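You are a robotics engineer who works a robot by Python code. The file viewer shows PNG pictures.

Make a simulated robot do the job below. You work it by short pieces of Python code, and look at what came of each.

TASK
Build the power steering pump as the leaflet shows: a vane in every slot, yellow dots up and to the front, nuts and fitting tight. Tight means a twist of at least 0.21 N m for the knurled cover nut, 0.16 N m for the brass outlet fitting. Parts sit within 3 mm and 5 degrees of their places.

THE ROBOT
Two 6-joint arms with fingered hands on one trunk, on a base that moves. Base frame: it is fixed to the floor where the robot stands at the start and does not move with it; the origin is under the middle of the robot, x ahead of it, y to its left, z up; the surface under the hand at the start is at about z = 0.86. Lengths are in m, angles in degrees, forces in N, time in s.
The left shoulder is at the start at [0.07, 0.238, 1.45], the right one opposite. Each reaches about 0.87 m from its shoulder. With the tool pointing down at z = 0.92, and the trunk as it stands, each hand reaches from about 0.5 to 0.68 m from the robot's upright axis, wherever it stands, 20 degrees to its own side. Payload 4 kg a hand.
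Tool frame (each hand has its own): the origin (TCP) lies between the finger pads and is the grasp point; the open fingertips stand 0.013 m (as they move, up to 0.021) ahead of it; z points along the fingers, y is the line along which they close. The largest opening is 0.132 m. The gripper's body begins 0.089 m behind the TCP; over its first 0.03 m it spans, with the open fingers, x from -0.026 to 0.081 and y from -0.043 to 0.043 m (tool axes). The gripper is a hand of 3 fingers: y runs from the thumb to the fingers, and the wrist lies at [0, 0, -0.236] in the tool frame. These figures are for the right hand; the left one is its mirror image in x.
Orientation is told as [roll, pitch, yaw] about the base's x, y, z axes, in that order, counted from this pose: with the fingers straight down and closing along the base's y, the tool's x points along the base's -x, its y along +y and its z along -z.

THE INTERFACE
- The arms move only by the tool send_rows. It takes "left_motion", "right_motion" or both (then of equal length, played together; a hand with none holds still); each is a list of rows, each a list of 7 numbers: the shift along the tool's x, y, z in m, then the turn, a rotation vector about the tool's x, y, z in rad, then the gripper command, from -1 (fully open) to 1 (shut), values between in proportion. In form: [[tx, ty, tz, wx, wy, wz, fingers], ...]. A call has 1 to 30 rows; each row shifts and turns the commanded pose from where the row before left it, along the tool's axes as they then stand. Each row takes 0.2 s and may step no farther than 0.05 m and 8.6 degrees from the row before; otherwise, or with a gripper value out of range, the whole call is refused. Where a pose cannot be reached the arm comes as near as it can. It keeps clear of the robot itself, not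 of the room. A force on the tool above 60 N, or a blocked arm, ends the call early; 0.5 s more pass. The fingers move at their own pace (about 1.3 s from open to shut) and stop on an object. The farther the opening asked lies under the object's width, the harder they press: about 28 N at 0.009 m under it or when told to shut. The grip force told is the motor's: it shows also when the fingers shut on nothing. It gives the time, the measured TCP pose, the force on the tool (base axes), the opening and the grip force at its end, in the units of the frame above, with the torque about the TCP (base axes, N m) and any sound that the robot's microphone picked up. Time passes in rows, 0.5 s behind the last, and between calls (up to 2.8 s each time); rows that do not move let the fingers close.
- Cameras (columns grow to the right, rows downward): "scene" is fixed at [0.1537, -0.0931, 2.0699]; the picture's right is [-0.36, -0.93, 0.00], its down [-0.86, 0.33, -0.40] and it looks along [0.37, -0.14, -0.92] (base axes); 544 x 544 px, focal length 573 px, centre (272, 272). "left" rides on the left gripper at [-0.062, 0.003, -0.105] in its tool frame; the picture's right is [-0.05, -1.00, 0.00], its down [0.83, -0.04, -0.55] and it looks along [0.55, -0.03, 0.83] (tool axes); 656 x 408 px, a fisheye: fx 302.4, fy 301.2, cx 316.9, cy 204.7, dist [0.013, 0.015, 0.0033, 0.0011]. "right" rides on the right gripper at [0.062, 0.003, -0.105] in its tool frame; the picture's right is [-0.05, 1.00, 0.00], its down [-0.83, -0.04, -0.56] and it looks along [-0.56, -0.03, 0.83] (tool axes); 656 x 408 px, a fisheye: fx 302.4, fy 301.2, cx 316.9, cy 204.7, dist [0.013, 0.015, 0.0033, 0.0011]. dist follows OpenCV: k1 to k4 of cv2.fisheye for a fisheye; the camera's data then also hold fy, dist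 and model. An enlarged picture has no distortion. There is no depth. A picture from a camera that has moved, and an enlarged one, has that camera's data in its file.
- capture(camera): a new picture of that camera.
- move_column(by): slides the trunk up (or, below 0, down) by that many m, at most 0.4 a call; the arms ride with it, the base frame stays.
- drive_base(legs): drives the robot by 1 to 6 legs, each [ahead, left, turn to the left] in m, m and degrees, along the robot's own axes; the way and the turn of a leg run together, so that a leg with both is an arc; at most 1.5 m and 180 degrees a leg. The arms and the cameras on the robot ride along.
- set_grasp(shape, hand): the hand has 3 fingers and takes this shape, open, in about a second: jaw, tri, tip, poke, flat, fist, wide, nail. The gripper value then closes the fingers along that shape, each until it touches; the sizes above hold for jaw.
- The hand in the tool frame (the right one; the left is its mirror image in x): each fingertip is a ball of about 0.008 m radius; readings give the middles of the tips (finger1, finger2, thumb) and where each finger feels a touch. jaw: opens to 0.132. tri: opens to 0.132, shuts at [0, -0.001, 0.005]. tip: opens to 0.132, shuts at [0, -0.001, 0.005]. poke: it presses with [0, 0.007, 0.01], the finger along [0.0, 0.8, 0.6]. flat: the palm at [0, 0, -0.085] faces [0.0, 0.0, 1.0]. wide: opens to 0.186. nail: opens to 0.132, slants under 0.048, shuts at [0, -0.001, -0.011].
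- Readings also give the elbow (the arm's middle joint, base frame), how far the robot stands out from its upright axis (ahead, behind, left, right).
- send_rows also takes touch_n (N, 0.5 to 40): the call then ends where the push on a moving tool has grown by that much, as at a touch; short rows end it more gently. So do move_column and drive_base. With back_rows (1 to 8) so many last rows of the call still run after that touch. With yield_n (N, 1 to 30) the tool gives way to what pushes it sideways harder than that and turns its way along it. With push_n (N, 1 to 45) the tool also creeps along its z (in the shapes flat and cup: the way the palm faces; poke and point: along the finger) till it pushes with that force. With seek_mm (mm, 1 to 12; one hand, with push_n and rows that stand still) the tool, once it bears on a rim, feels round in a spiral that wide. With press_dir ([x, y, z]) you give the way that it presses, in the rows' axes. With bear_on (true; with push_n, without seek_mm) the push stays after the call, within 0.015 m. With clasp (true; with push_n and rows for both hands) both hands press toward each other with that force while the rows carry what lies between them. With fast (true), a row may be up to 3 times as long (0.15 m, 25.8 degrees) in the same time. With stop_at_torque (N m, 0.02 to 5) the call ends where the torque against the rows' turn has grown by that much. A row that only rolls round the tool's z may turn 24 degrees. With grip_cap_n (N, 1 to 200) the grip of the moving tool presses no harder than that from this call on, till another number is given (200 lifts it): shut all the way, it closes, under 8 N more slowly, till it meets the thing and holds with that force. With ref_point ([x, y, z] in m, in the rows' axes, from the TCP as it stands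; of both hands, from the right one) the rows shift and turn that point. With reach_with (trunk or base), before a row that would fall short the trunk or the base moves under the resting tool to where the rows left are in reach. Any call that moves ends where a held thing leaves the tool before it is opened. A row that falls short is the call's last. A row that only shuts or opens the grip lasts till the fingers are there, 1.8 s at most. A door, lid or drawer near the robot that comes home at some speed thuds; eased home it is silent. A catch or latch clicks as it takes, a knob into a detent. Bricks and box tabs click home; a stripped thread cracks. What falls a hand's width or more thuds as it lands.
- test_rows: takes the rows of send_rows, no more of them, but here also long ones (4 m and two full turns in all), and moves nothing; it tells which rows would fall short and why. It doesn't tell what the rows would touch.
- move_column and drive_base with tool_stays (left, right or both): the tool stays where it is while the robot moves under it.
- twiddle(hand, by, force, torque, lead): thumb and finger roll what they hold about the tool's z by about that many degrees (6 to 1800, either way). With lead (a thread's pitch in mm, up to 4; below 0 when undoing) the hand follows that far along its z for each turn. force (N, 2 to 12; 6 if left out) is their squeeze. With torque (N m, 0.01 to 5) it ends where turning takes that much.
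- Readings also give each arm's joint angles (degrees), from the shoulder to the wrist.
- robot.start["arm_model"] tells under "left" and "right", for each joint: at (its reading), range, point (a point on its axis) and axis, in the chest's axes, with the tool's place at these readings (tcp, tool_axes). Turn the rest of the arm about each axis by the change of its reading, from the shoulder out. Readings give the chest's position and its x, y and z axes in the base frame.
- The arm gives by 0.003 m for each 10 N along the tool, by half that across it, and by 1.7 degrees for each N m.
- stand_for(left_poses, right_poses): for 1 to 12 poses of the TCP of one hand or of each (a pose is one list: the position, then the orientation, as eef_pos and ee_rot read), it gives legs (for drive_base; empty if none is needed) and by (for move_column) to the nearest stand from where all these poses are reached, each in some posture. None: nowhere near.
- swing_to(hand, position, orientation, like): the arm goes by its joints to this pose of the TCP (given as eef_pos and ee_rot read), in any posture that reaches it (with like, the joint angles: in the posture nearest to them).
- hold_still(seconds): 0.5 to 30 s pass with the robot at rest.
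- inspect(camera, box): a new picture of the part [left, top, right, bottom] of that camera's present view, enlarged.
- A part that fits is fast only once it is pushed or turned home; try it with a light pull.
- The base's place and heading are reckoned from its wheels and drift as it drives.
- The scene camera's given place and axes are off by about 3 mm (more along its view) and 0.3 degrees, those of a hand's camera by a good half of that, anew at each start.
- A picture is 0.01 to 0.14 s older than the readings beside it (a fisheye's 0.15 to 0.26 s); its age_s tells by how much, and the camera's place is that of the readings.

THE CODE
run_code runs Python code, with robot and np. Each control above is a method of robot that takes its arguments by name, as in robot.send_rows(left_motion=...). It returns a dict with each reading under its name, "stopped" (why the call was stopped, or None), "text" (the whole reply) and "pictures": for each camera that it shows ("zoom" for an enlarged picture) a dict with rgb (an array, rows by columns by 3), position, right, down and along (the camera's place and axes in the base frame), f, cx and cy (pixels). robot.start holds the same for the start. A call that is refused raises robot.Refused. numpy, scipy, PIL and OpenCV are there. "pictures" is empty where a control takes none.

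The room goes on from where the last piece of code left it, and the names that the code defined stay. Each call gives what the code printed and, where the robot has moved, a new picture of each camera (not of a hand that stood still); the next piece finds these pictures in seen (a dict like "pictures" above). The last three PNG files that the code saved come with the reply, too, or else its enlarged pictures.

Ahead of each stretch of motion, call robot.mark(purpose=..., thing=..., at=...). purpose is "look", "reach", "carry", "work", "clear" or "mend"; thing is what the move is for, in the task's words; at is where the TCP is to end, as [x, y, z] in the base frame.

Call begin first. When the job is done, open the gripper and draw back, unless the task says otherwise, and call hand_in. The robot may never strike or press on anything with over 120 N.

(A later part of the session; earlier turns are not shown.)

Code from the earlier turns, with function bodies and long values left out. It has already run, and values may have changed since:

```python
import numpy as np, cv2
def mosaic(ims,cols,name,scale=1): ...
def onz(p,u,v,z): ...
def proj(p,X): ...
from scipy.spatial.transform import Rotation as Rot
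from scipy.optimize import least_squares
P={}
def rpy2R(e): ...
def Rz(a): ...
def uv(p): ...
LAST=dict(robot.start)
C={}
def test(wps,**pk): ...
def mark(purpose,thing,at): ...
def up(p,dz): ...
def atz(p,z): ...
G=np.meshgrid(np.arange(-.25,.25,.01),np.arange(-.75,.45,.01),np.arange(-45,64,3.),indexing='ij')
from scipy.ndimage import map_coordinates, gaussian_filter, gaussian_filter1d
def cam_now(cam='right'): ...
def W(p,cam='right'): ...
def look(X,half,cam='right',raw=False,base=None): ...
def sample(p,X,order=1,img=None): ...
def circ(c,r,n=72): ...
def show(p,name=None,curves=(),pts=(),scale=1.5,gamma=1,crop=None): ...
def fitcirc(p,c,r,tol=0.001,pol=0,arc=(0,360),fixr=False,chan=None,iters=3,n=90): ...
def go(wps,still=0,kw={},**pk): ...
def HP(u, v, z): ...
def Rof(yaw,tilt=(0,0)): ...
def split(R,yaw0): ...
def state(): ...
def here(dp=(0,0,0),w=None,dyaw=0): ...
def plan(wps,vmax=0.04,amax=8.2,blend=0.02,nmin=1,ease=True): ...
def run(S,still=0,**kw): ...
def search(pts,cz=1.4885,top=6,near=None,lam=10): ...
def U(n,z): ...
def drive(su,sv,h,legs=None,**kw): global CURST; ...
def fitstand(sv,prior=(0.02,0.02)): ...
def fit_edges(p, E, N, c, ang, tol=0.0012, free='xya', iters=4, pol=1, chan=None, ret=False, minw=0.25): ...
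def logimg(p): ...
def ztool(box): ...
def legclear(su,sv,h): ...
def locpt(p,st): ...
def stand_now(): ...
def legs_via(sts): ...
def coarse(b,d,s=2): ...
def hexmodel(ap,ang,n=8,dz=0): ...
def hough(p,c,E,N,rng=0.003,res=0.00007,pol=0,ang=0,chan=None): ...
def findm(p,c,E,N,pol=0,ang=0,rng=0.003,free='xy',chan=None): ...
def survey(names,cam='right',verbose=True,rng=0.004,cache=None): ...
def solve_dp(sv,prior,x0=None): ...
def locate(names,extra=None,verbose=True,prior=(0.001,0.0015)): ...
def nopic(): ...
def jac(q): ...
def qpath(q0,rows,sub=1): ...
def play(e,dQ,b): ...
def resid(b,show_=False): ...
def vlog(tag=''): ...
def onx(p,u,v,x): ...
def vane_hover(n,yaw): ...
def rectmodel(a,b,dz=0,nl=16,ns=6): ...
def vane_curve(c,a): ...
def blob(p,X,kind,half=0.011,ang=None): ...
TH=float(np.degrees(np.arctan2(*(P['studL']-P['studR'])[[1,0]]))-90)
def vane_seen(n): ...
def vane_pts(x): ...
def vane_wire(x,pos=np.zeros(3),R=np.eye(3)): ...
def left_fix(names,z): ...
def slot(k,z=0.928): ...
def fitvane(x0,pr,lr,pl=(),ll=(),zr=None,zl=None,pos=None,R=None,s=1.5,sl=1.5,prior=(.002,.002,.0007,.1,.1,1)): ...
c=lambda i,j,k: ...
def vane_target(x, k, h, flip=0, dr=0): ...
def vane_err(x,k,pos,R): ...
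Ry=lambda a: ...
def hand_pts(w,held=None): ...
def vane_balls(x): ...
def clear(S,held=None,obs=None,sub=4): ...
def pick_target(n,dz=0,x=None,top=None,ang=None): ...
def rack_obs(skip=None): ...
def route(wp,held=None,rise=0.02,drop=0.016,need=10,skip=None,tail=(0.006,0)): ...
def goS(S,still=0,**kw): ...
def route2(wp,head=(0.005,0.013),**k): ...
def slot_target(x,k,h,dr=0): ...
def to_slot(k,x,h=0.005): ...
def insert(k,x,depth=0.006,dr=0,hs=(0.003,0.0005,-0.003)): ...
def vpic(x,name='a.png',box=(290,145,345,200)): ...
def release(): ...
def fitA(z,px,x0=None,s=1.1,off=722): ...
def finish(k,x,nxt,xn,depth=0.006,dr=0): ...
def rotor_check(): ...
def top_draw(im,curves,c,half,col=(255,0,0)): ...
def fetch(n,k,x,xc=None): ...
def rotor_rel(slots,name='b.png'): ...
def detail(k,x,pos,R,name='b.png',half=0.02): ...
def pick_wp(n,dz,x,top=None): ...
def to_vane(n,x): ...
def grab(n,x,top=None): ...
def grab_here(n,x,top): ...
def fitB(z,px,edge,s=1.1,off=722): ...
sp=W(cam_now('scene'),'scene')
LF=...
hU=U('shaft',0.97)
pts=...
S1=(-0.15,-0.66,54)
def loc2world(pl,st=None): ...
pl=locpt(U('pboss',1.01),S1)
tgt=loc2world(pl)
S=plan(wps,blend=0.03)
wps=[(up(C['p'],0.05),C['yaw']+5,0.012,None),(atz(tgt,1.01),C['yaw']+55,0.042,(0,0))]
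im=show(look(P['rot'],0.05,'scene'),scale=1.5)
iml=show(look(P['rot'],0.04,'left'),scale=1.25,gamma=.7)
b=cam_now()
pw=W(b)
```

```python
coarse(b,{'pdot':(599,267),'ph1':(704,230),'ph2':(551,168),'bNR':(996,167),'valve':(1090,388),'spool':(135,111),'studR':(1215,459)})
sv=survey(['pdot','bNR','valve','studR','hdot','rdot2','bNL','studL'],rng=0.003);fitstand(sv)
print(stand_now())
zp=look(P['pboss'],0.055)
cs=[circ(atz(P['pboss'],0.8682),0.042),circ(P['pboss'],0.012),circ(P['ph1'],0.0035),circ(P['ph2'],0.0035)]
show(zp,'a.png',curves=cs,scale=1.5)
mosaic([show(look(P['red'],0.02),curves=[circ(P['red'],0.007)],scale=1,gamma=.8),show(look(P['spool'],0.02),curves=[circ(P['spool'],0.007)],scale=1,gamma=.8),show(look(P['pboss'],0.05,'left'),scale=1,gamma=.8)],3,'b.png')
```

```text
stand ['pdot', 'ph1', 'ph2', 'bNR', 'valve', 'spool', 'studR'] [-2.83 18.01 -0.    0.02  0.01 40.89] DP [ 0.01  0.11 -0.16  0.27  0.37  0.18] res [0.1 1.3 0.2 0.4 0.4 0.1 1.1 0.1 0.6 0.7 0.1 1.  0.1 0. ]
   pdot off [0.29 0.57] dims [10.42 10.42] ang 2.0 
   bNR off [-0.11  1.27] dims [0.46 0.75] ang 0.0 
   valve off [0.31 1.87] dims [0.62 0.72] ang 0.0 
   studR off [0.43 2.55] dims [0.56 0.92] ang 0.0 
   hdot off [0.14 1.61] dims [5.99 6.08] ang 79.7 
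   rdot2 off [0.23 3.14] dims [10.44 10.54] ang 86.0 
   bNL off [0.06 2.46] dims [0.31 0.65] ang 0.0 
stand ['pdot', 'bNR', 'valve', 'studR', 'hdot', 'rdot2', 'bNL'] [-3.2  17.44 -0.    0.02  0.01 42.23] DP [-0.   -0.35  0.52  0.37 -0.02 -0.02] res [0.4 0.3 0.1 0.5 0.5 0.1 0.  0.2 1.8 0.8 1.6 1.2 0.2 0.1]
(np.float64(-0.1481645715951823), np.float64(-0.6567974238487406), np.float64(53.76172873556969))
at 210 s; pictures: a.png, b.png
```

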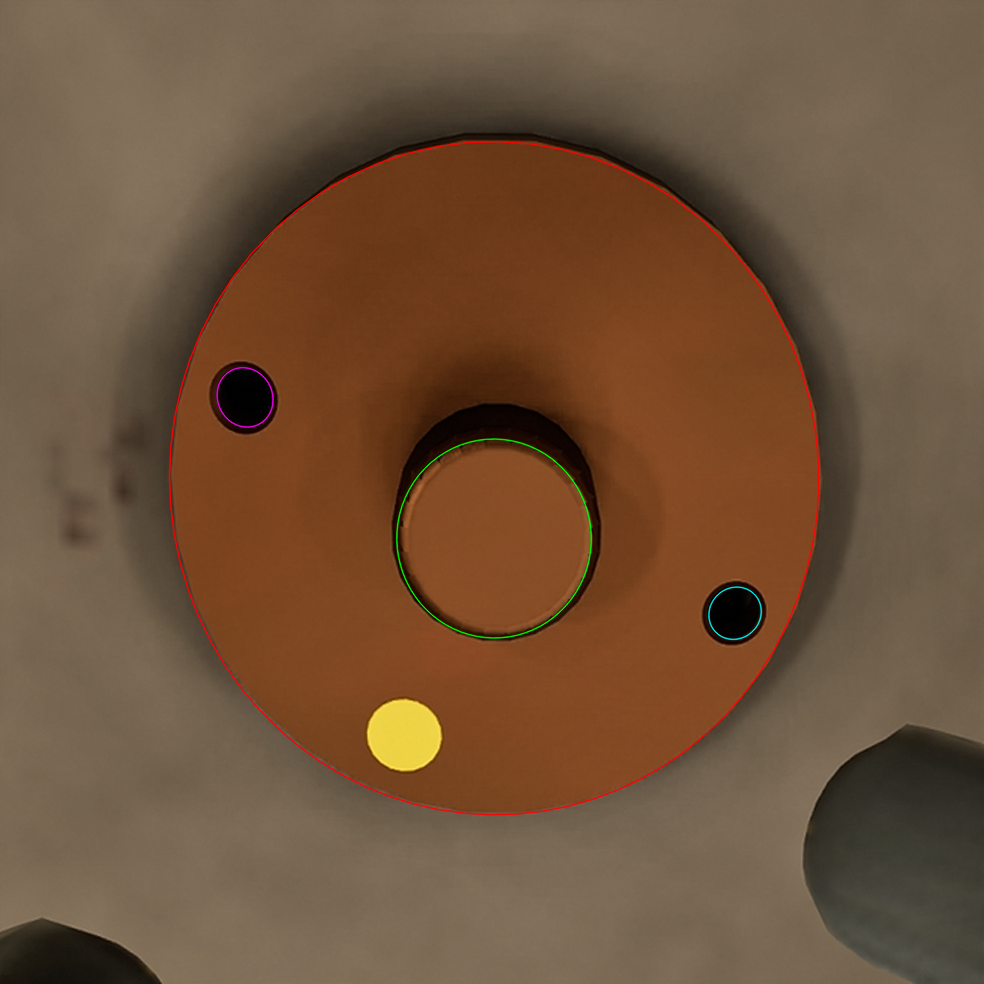

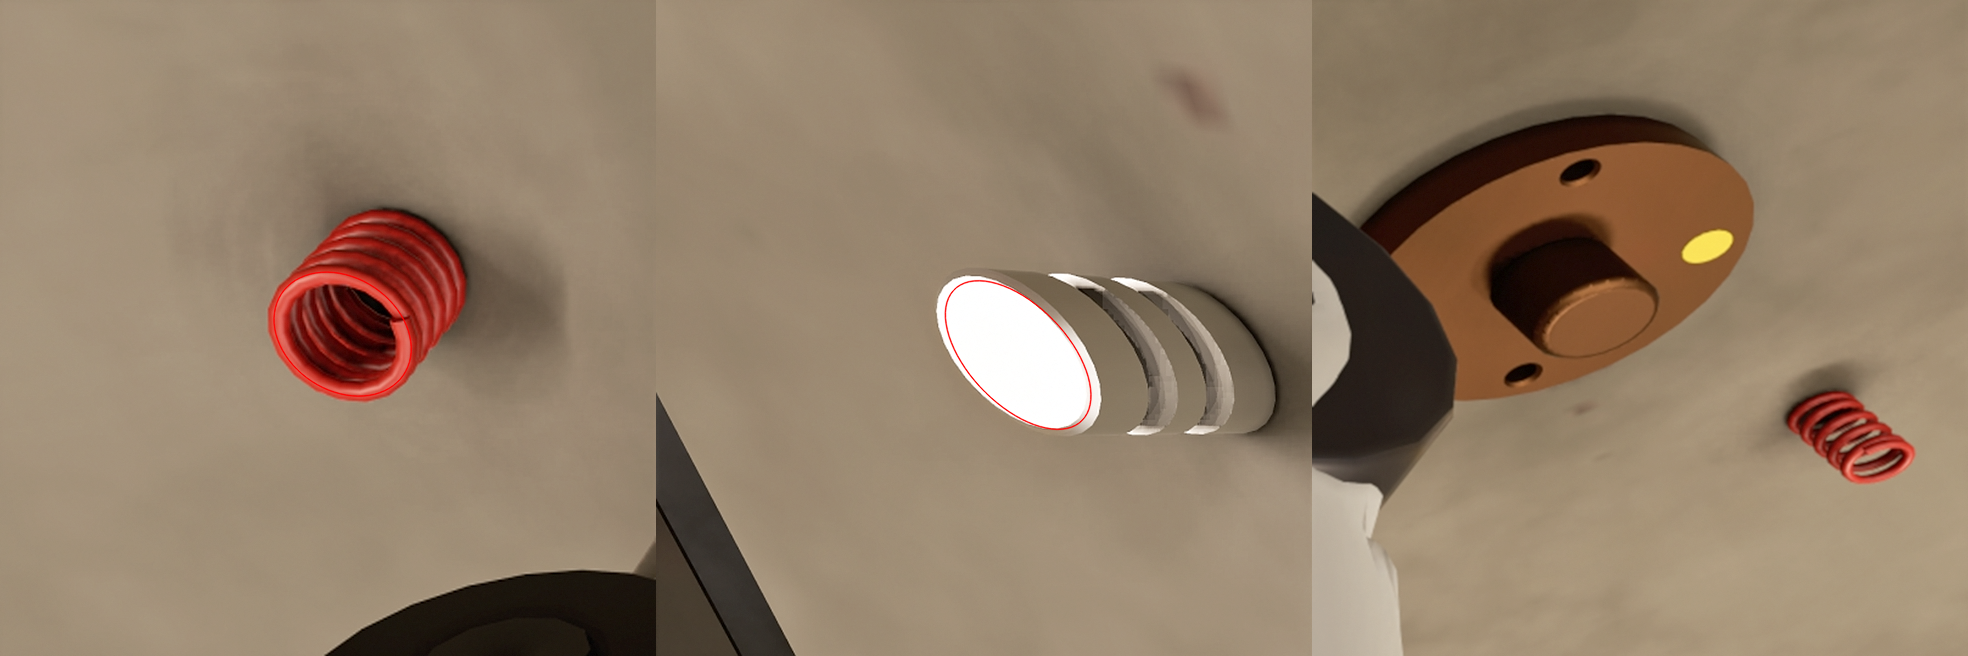

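```python
def plate_model(arc=None):
    E=[];N=[];pol=[]
    for s_ in(1,-1):
        for a in np.linspace(0,2*np.pi,30,endpoint=False):
            d=np.array([np.cos(a),np.sin(a),0]);E.append(np.array([s_*0.0345,0,0])+0.0042*d);N.append(d)
    for a in np.linspace(0,2*np.pi,90,endpoint=False):
        d=np.array([np.cos(a),np.sin(a),0]);E.append(0.0419*d);N.append(d)
    return np.array(E),np.array(N)
EP,NP=plate_model()
f=fit_edges(logimg(zp),EP,NP,atz(P['pboss'],0.8682),87.7,tol=0.0006,pol=0,free='xya');print(f)
for c_ in(P['ph1'],P['ph2']): print(fitcirc(logimg(zp),c_,0.0042,tol=0.0005))
print(fitcirc(logimg(zp),atz(P['pboss'],0.8682),0.042,tol=0.0006))
PLC,PLA=f[0].copy(),f[1]
GP=np.array([-0.0006,0.0022,0])
tg=atz(PLC-Rof(PLA)@GP,0.8865)
wps=[(atz(tg,0.91),PLA,0.042,(0,0)),(tg,)]
mark('reach','copper plate',tg);go(wps,still=2)
sv=locate(['pdot','bNR','valve','studR','hdot','bFR']);pos,R=vlog('plate')
zp=look(P['pboss'],0.055);f=fit_edges(logimg(zp),EP,NP,PLC,PLA,tol=0.001,pol=0,free='xya');print(f,(f[0]-PLC)*1000)
show(zp,'a.png',curves=[circ(f[0],0.042)]+[circ(f[0]+Rz(f[1])@np.array([s_*.0345,0,0]),0.0042) for s_ in(1,-1)],scale=1.5)
```

```text
(array([ 0.5099, -0.5186,  0.8682]), np.float64(87.81620854301393), 5.9613169529554796e-05, 0.62)
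(array([ 0.5112, -0.4841,  0.8683]), np.float64(0.004243740317924296), 2.1053586391532163e-05, 1.0)
(array([ 0.5086, -0.5531,  0.8683]), np.float64(0.004245796174162923), 2.0257372638831338e-05, 1.0)
(array([ 0.5099, -0.5186,  0.8682]), np.float64(0.04195176558158278), 4.41849056713739e-05, 0.5444444444444444)
t 213.1 stop: None | pos [0.5024, -0.5375, 0.8877] rot [-0.3, 0.2, 85.5] F [-0.1, -0.1, 0.2] T [0.02, -0.02, -0.02] w 0.0421 gf 0.1 q [-13.7, 30.1, 0.0, 92.8, 29.4, -78.5, -109.2]
    right joints allow a turn about the tool's z of: [280.0, -60.0]
    meanF [-0.33, -0.01, -0.4]
   world [ 0.5134 -0.5175  0.8877] yaw 87.92 tilt [-0.21 -0.29] | meas-cmd mm [1.34 1.75 1.19] dyaw 0.10 dtilt [-0.21 -0.29]
   locate {} DP [0. 0. 0. 0. 0. 0.]
   vision tool [ 0.5116 -0.5174  0.8865] [-0.26  0.08 88.05] vis-cmd mm [-0.5   1.86 -0.01]
(array([ 0.5099, -0.5186,  0.8682]), np.float64(87.6884503463873), 0.0001807653295381806, 0.17333333333333334) [ 0.0064 -0.0123  0.    ]
at 213 s; pictures: scene, right, a.png
```

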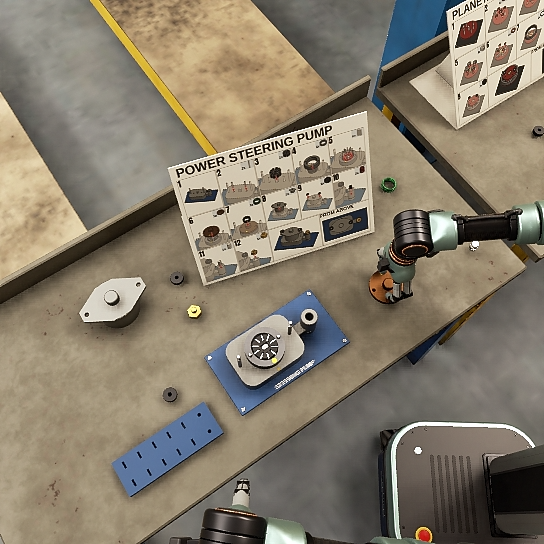

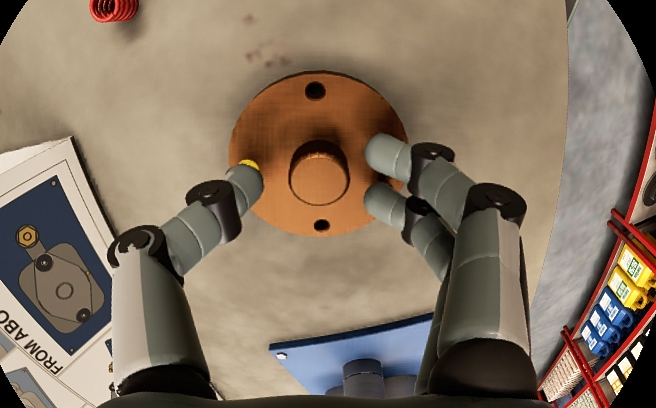

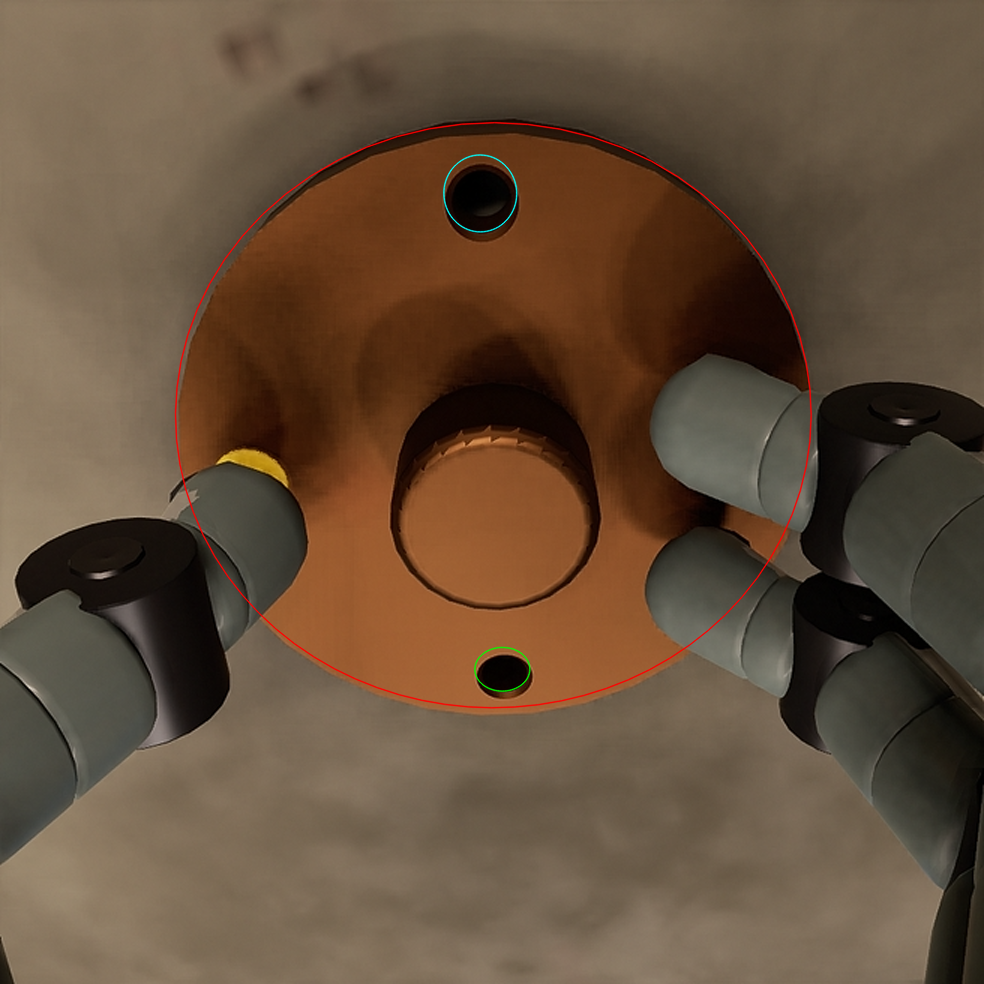

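```python
def fit6(p,E,N,x0,tols=(0.0015,0.0008,0.0004,0.0003),pol=0,prior=(.01,.01,.01,.2,.2,.5),chan=None,minw=0.15,show_res=False):
    # x=(t,rotvec) object->frame of p ; E points, N in-image search directions (3D)
    x=np.array(x0,float);g=np.log(p['rgb'].astype(float)+6)@(np.array(chan) if chan is not None else np.ones(3)/3);pol=np.broadcast_to(pol,(len(E),))
    for it,tol in enumerate(tols):
        R=Rot.from_rotvec(x[3:]).as_matrix();X=E@R.T+x[:3];D=N@R.T;t=np.linspace(-tol,tol,61)
        I=sample(p,X[:,None]+D[:,None]*t[None,:,None],img=g);gd=np.nan_to_num(gaussian_filter1d(I,1.5,axis=1,order=1))
        gd=np.where(pol[:,None]==0,np.abs(gd),gd*pol[:,None]);k=gd.argmax(1);wt=gd.max(1);m=(k>0)&(k<60)&(wt>minw*np.percentile(wt,80))
        q=proj(p,X+D*t[k][:,None]);T_=np.cross(D,R[:,2]);tq=proj(p,X+1e-4*T_)-proj(p,X);nq=np.stack([-tq[:,1],tq[:,0]],1);nq/=np.linalg.norm(nq,axis=1)[:,None]
        scl=np.linalg.norm(X-p['position'],axis=1)/p['f']/(0.00015 if it==0 else 0.00006)
        def f(y):
            e=((proj(p,E@Rot.from_rotvec(y[3:]).as_matrix().T+y[:3])-q)*nq).sum(1)[m]*scl[m]
            return np.r_[np.sign(e)*np.sqrt(np.log1p(e*e)),(y-x0)/np.array(prior)]
        s=least_squares(f,x,x_scale=[.001]*3+[.02]*3);x=s.x
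    good_=np.zeros(len(E),bool);good_[m]=np.abs(s.fun[:-6])<1.1
    R=Rot.from_rotvec(x[3:]).as_matrix()
    print('   fit6 t',(x[:3]*1000).round(2),'yaw %.2f'%np.degrees(np.arctan2(R[1,0],R[0,0])),'axis',np.degrees(R[:2,2]).round(2),'inl %.2f'%good_.mean())
    return x,good_
def xf(x,pts): return np.array(pts)@Rot.from_rotvec(x[3:]).as_matrix().T+x[:3]
def ring_pts(c,r,n,arc=(0,360)):
    a=np.radians(np.linspace(arc[0],arc[1],n,endpoint=False));d=np.stack([np.cos(a),np.sin(a),0*a],1);return np.array(c)+r*d,d
def cat(*ms): return np.concatenate([m[0] for m in ms]),np.concatenate([m[1] for m in ms])
PLM=cat(ring_pts((.0345,0,0),.00424,36),ring_pts((-.0345,0,0),.00424,36),ring_pts((0,0,0),.04195,120))
PLW=[circ(np.array([.0345,0,0]),.00424),circ(np.array([-.0345,0,0]),.00424),circ(np.zeros(3),.04195)]
def plate_in_hand(x0,tols=(0.0012,0.0007,0.0004,0.0003)):
    z=ztool([215,55,425,255]);x,g=fit6(z,*PLM,x0,tols=tols);return x,z
xp,z=plate_in_hand(np.r_[-0.0035,0.002,0.0183,0,0,0],tols=(0.0006,0.0005,0.0004,0.0003))
show(z,'a.png',curves=[xf(xp,c_) for c_ in PLW],scale=1.5)
```

```text
fit6 t [-2.88  2.3  16.37] yaw -0.07 axis [ 1.5  -0.88] inl 0.27
at 213 s; pictures: a.png
```

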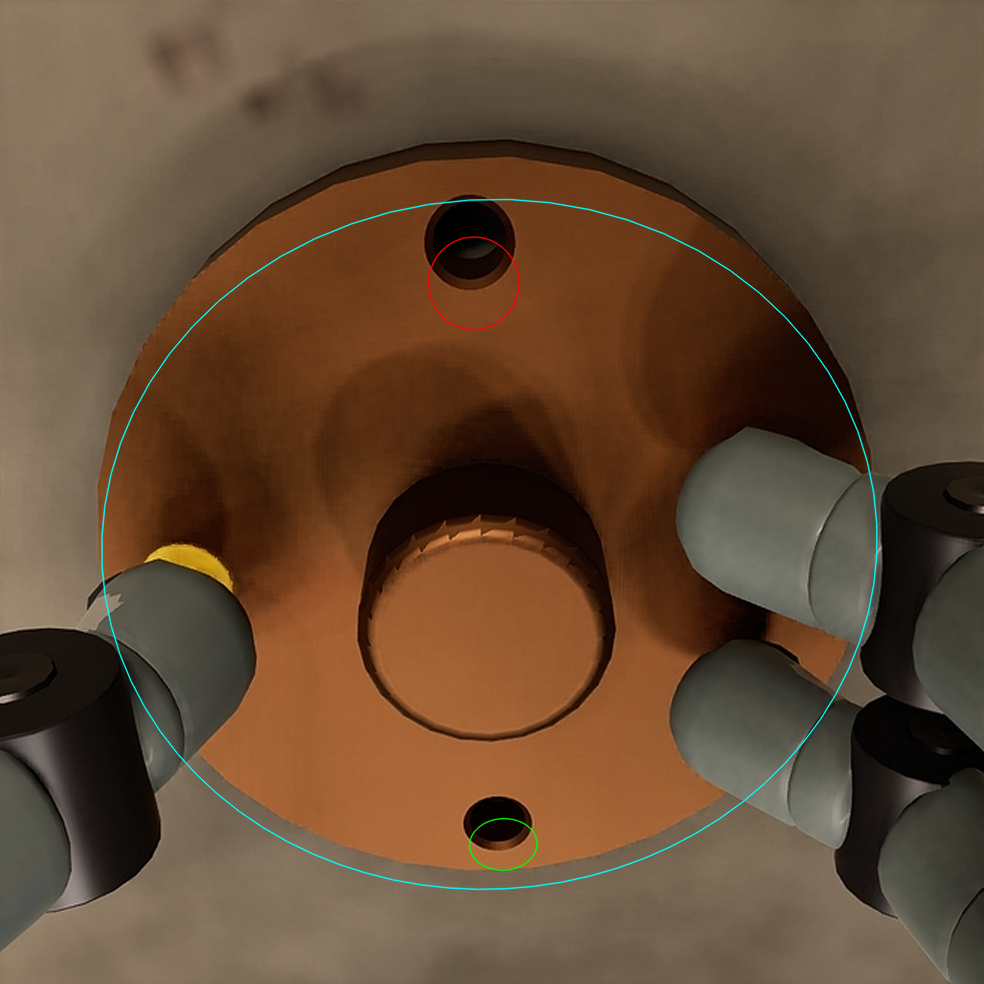

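```python
xp,z=plate_in_hand(np.r_[0.0003,0.0018,0.0180,0,0,0],tols=(0.0007,0.0005,0.0004,0.0003))
show(z,'a.png',curves=[xf(xp,c_) for c_ in PLW],scale=1.5)
```

```text
fit6 t [ 0.17  1.9  17.93] yaw 0.24 axis [-0.41  0.49] inl 0.53
at 213 s; pictures: a.png
```

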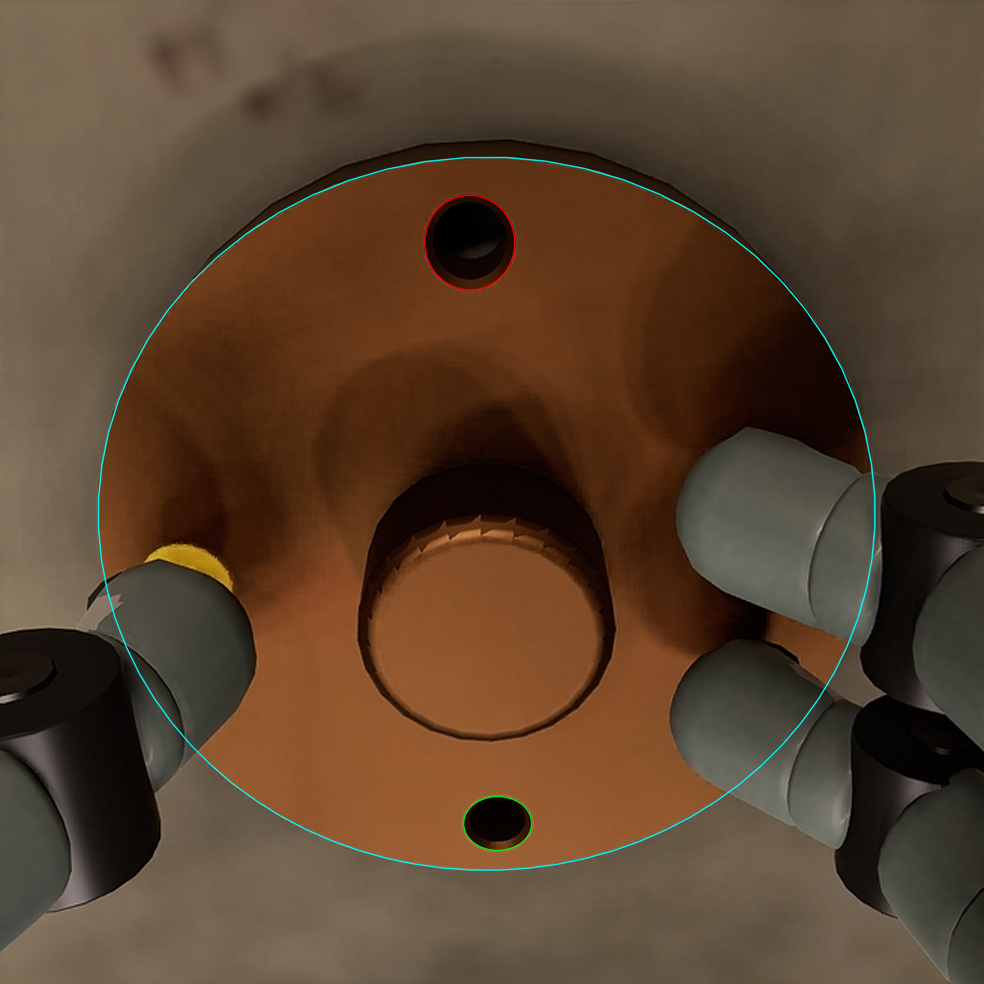

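```python
def tmove(d,w=None):
    return here(Rof(C['yaw'],C['tilt'])@np.array(d),w)
d=xp[:3]-np.array([-0.0006,0.0022,0.0147])
mark('reach','copper plate',tmove(d)[:3])
r=run([tmove(d,0.034),tmove(d,0.0)],still=2,grip_cap_n=20);print(r['right_fingertips'])
xp,z=plate_in_hand(np.r_[-0.0006,0.0022,0.0147,0,0,0],tols=(0.001,0.0006,0.0004,0.0003))
show(z,'a.png',curves=[xf(xp,c_) for c_ in PLW],scale=1.5)
```

```text
t 215.1 stop: None | pos [0.502, -0.5395, 0.8842] rot [-0.2, 0.2, 85.4] F [-0.6, 0.6, -0.1] T [0.02, 0.09, -0.03] w 0.0195 gf 20.4 q [-13.6, 29.9, 0.0, 92.1, 29.4, -78.1, -109.5]
    right_touch: [[0.0092, 0.0118, 0.0046], [-0.0085, 0.0128, 0.0054], [0.0006, -0.0102, 0.0029]]
    right joints allow a turn about the tool's z of: [280.0, -60.0]
    meanF [-1.06, 0.65, -0.03]
   world [ 0.5131 -0.5196  0.8842] yaw 87.82 tilt [-0.21 -0.19] | meas-cmd mm [ 1.24 -1.34  0.93] dyaw -0.23 dtilt [-0.11  0.07]
[[0.0119, 0.017, 0.0047], [-0.0125, 0.0173, 0.0049], [-0.0005, -0.0152, 0.0023]]
   fit6 t [-0.76  2.4  14.3 ] yaw 0.10 axis [-0.36  0.45] inl 0.53
at 215 s; pictures: scene, right, a.png
```

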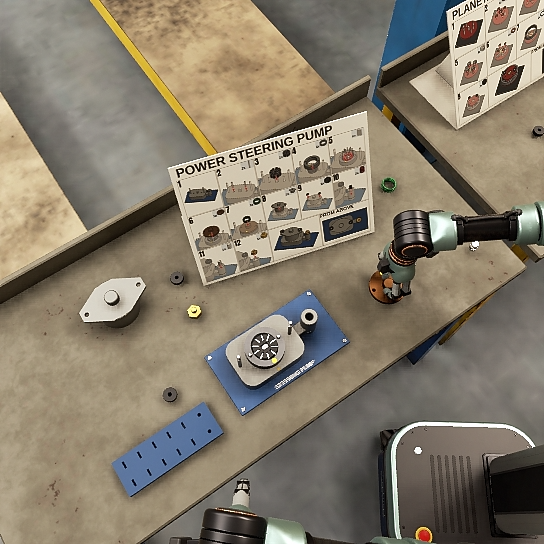

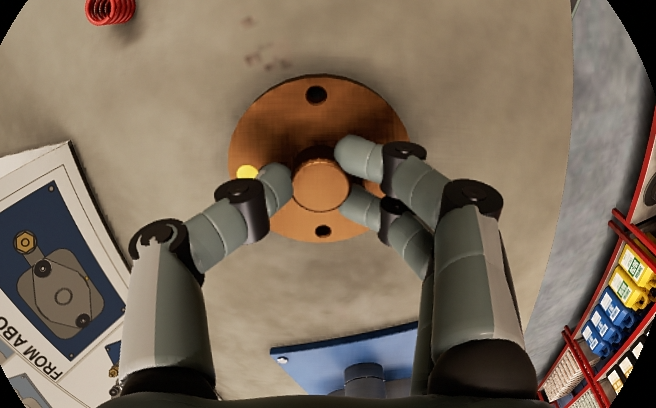

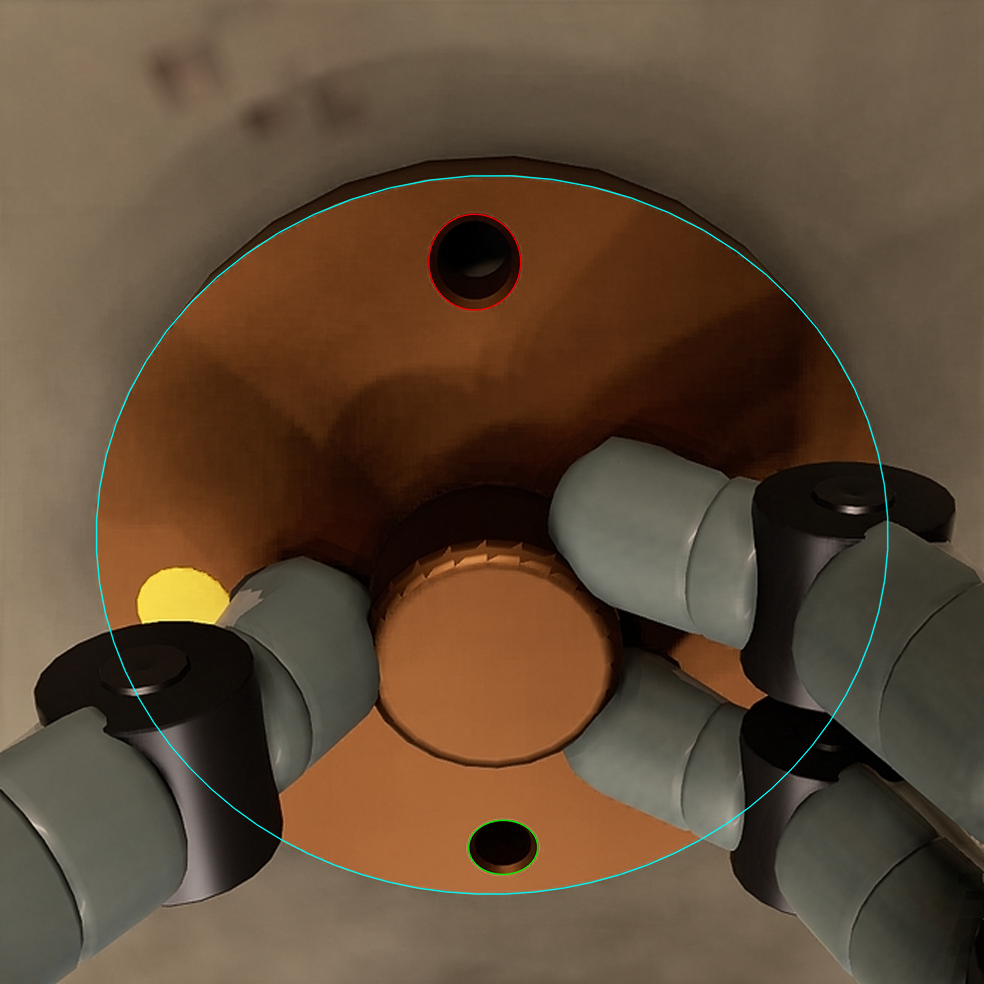

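```python
def disc_balls(x,r,zs,n=24):
    return np.array([[*xf(x,[[(r-.002)*np.cos(a),(r-.002)*np.sin(a),zz]])[0],.002] for a in np.linspace(0,2*np.pi,n,endpoint=False) for zz in zs])
def part_target(x,pos,ang):
    # tool pose so that the part's origin is at pos, its z down, its x along ang
    Rt=rpy2R([0,0,ang-180])@Rot.from_rotvec(x[3:]).as_matrix().T;y,t=split(Rt,ang-180);return (np.array(pos)-Rt@x[:3],y,None,t)
wp=part_target(xp,HP(0,0,0.9525),TH+90);print(wp)
y0=C['yaw'];y1=wp[1];Y=lambda f_:y0+(y1-y0)*f_
wps=[(up(C['p'],0.03),Y(.03),None,(0,0)),(HP(-50,-200,0.965),Y(.35)),(HP(-66,-70,0.975),Y(.7)),(HP(-45,-12,0.975),Y(.88)),(up(wp[0],0.008),y1,None,wp[3]),wp]
S=plan(wps,blend=0.025);print(len(S),clear(S,disc_balls(xp,.042,(.002,.007))))
mark('carry','copper plate',wp[0]);goS(S,still=2)
locate(['hdot','studL','studR','valve','bNL','bFL','bNR','bFR']);pos,R=vlog('plate hover');print(LAST['right_fingertips'])
xp,z=plate_in_hand(xp,tols=(0.0015,0.001,0.0006,0.0004,0.0003))
show(z,'a.png',curves=[xf(xp,c_) for c_ in PLW],scale=1.5)
```

```text
(array([ 0.4586, -0.2029,  0.9668]), np.float64(-76.6478026085007), None, array([0.2417, 0.5228]))
22 {'studL': 16.0, 'studR': 11.3, 'pinL': 7.5, 'pinR': 7.5, 'valve': 14.8}
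t 220.1 stop: None | pos [0.4639, -0.2224, 0.9689] rot [-0.4, 0.7, -79.0] F [-0.1, 0.7, -4.9] T [0.0, 0.04, -0.01] w 0.0194 gf 20.1 q [38.0, 0.3, 0.0, 48.9, 0.9, -86.5, 53.5]
    right_touch: [[0.0077, 0.0118, 0.0048], [-0.0084, 0.0127, 0.0051], [-0.0008, -0.0097, 0.003]]
    right joints allow a turn about the tool's z of: [110.0, -220.0]
    meanF [0.31, 0.27, -5.43]
   world [ 0.4616 -0.2044  0.9689] yaw -76.58 tilt [0.59 0.55] | meas-cmd mm [ 3.07 -1.44  2.07] dyaw 0.07 dtilt [0.35 0.03]
   locate {'studL': 0.4, 'studR': 0.7, 'valve': 1.0, 'bNR': 0.7, 'bFR': 1.0} DP [-0.62 -1.   -0.76 -0.81 -3.08 -0.11]
   vision tool [ 0.4606 -0.2028  0.9674] [ -0.51   0.58 -76.58] vis-cmd mm [2.07 0.09 0.56]
[[0.0119, 0.016, 0.0051], [-0.0125, 0.0173, 0.0049], [-0.0005, -0.0152, 0.0023]]
   fit6 t [-0.99  2.2  14.93] yaw -1.19 axis [-0.46 -0.87] inl 0.61
at 220 s; pictures: scene, right, a.png
```

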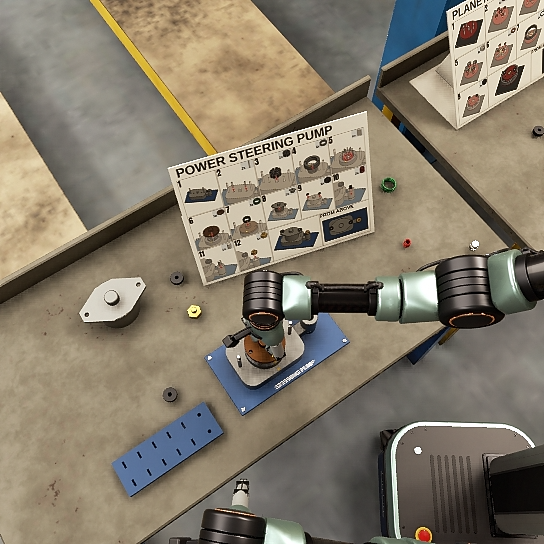

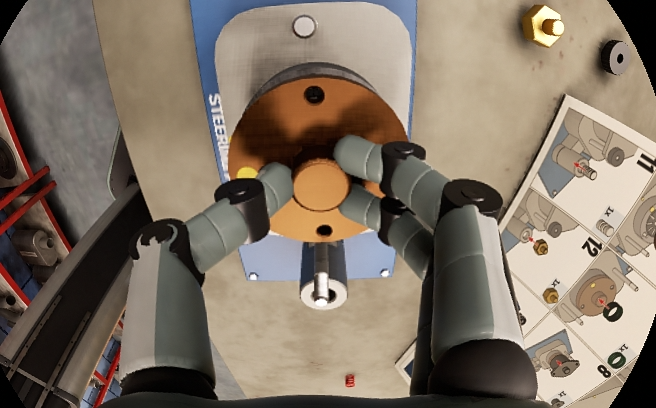

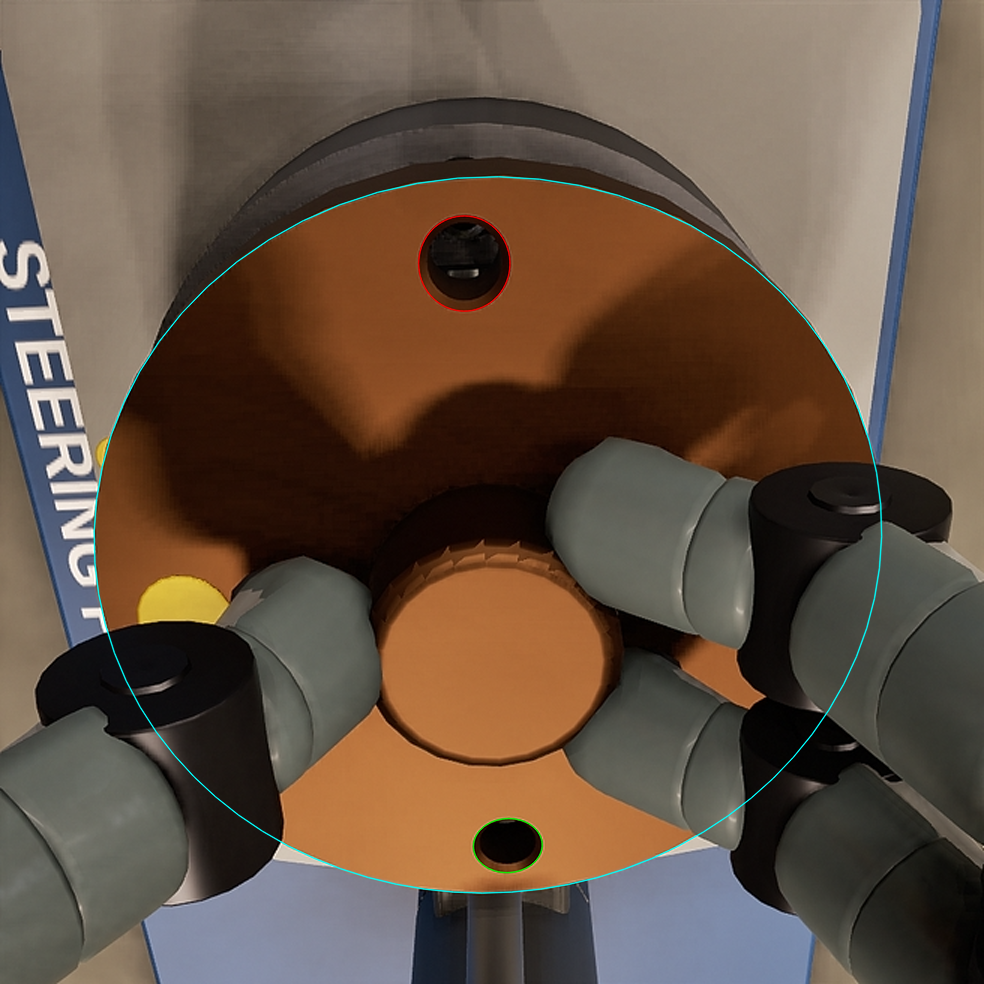

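```python
def part_err(x,pos,R,c_,ang):
    o=R@x[:3]+pos;Rv=R@Rot.from_rotvec(x[3:]).as_matrix();Q=Rz(-TH)
    print('   part at (u,v,z) mm',(Q@(o-c_)*1000).round(2),'lean',np.degrees(Q@Rv[:,2])[:2].round(2),'ang err %.2f'%((np.degrees(np.arctan2(Rv[1,0],Rv[0,0]))-ang+180)%360-180))
def srow(wp,w=None): return np.r_[wp[0],wp[1],C['w'] if w is None else w,wp[3]]
seat=HP(0,0.3,0.9372);part_err(xp,pos,R,seat,TH+90)
S=[srow(part_target(xp,up(seat,h),TH+90)) for h in(0.0125,0.0105,0.008,0.005,0.002,-0.001,-0.003)]
mark('carry','copper plate',S[-2][:3]);r=run(S,still=2,touch_n=4)
locate(['hdot','studL','studR','valve','bNL','bFL','bNR','bFR']);pos,R=vlog('plate down')
xp,z=plate_in_hand(xp,tols=(0.001,0.0006,0.0004,0.0003));part_err(xp,pos,R,seat,TH+90)
mosaic([show(z,curves=[xf(xp,c_) for c_ in PLW],scale=1.2),show(look(HP(0,0,0.93),0.05,'left'),scale=1.2,gamma=.7)],2,'a.png')
```

```text
part at (u,v,z) mm [ 1.81 -0.85 15.22] lean [-1.38  0.12] ang err 1.36
t 222.2 stop: stopped in row 8 (right hand): the force on the tool changed by as much as was asked; the commanded pose now lies on the row's line, as far along as the tool got | pos [0.4604, -0.2201, 0.9548] rot [0.9, 0.4, -80.8] F [-1.2, -0.3, -4.2] T [0.02, -0.03, 0.02] w 0.0183 gf 20.0 q [38.3, -0.5, 0.0, 45.8, -0.9, -83.0, 56.0]
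    right_touch: [[0.0087, 0.0115, 0.0063], [-0.0086, 0.0124, 0.0057], [-0.0011, -0.0104, 0.0032]]
    right joints allow a turn about the tool's z of: [110.0, -220.0]
    stopped in row 8 (right hand): the force on the tool changed by as much as was asked; the commanded pose now lies on the row's line, as far along as the tool got
   world [ 0.458  -0.2022  0.9548] yaw -78.38 tilt [ 0.57 -0.8 ] | meas-cmd mm [-0.28  0.2   5.69] dyaw -0.45 dtilt [-0.06 -0.05]
   locate {'studL': 0.6, 'studR': 0.4, 'valve': 0.6, 'bNR': 0.1} DP [-0.   -0.75 -0.47 -0.17  1.41 -1.23]
   vision tool [ 0.458  -0.2021  0.9527] [  0.9    0.4  -78.32] vis-cmd mm [-0.08  0.06 -2.09]
   fit6 t [-1.39  2.14 14.9 ] yaw -1.60 axis [-0.58 -0.83] inl 0.59
   part at (u,v,z) mm [-0.37 -0.09  0.63] lean [ 0.07 -0.19] ang err 0.01
at 222 s; pictures: scene, right, a.png
```

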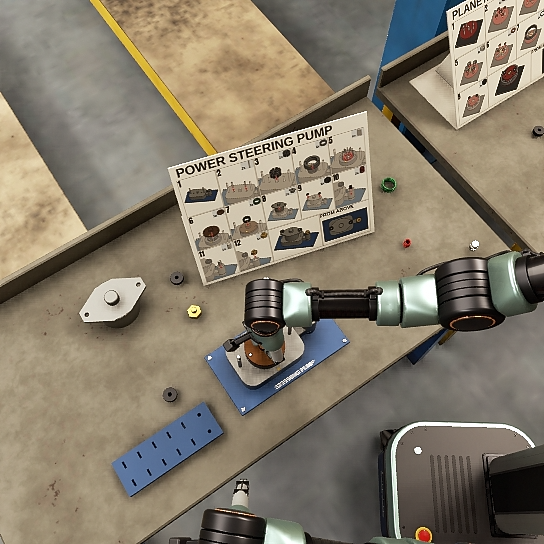

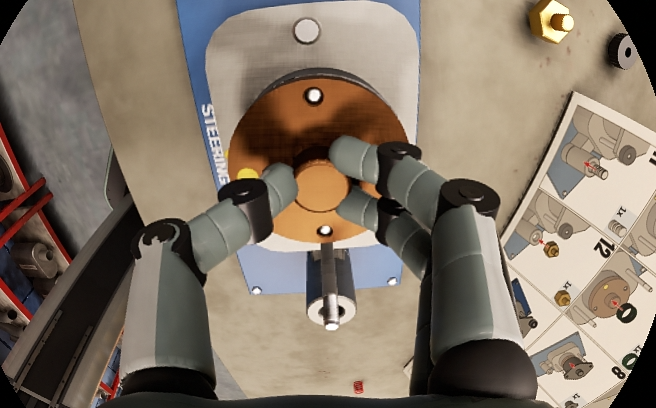

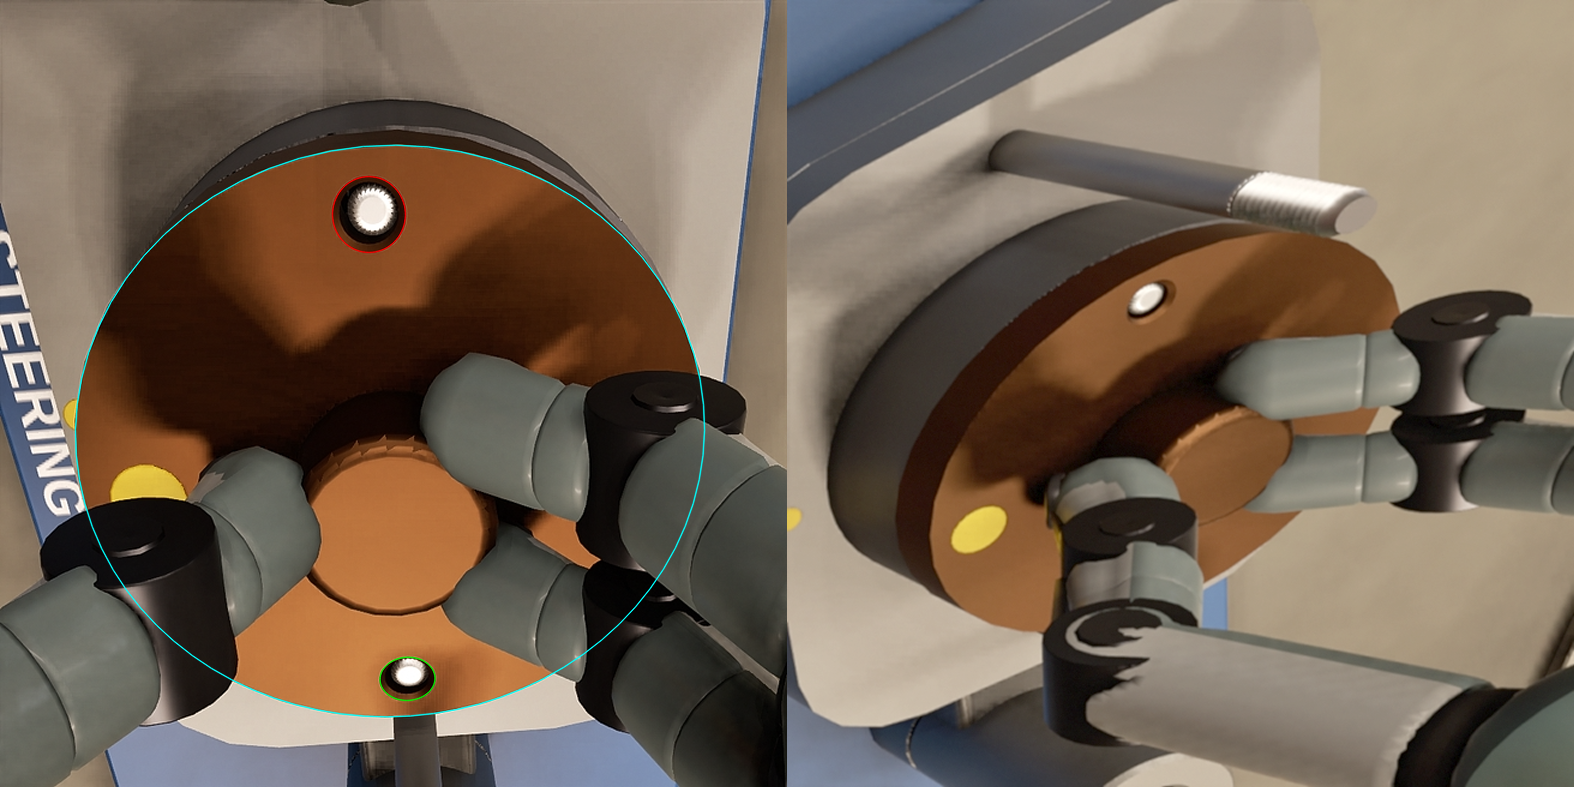

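```python
def upper_pts():
    o=[[0,0,-zz,.048] for zz in(.1,.13,.16,.19)]+[[0,0,-.236,.06],[.062,0,-.105,.028],[.06,0,-.14,.028]]
    return np.array(o)
def leaf_clear(S,held=None,sub=3):
    S=np.r_[[state()],S];t=np.linspace(0,len(S)-1,(len(S)-1)*sub+1);S=np.stack([np.interp(t,np.arange(len(S)),S[:,k]) for k in range(7)],1)
    a,b_=np.meshgrid(np.linspace(0,1,60),np.linspace(0,1,40));a=a.reshape(-1,1);b_=b_.reshape(-1,1)
    Q=(LF['bl']*(1-a)+LF['br']*a)*(1-b_)+(LF['tl']*(1-a)+LF['tr']*a)*b_
    Q=np.r_[Q,np.c_[Q[:,:2],0.86+(Q[:,2]-0.86)*.5],np.c_[Q[:,:2],0.86+0*Q[:,2]]]
    from scipy.spatial import cKDTree;T=cKDTree(Q);m=9
    for s in S:
        H=np.r_[hand_pts(s[4],held),upper_pts()];X=H[:,:3]@Rof(s[3],s[5:7]).T+s[:3];m=min(m,(T.query(X)[0]-H[:,3]).min())
    return round(m*1000,1)
def BP(u,v,z): return np.r_[(Rz(TH)@np.array([u,v,0]))[:2],z]
zs=look(P['green'],0.03,'scene');show(zs,'a.png',curves=[circ(P['green'],0.016),circ(atz(P['green'],0.859),0.016)],scale=2)
zl=look(P['green'],0.05,'left');show(zl,'b.png',scale=1.5)
tg=atz(P['green'],0.897);y0=C['yaw'];Y=lambda f_:y0+(55-y0)*f_
wps=[(up(C['p'],0.003),y0,0.04,None),(up(C['p'],0.045),Y(.02),0.045,(0,0)),(BP(0.40,-0.60,0.98),Y(.55),0.05),(BP(0.47,-0.775,0.95),Y(.85)),(atz(tg,0.925),55),(tg,)]
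S=plan(wps,blend=0.03);print(len(S),clear(S),leaf_clear(S));test(wps,blend=0.03);print(S.round(3)[:5])
```

```text
21 {'studL': 35.8, 'studR': 11.1, 'pinL': 12.9, 'pinR': 15.1, 'valve': 42.2} 24.5
every row is in reach
right fingertips at the last pose, as now bent (base frame): [[0.713, -0.668, 0.894], [0.726, -0.647, 0.894], [0.744, -0.676, 0.895]]
[[  0.458  -0.202   0.954 -78.324   0.012   0.572  -0.805]
 [  0.458  -0.202   0.957 -78.188   0.031   0.543  -0.764]
 [  0.459  -0.205   0.987 -75.739   0.044   0.145  -0.204]
 [  0.466  -0.234   0.996 -67.876   0.046   0.      0.   ]
 [  0.473  -0.267   0.994 -59.968   0.046   0.      0.   ]]
at 222 s; pictures: scene, a.png, b.png
```

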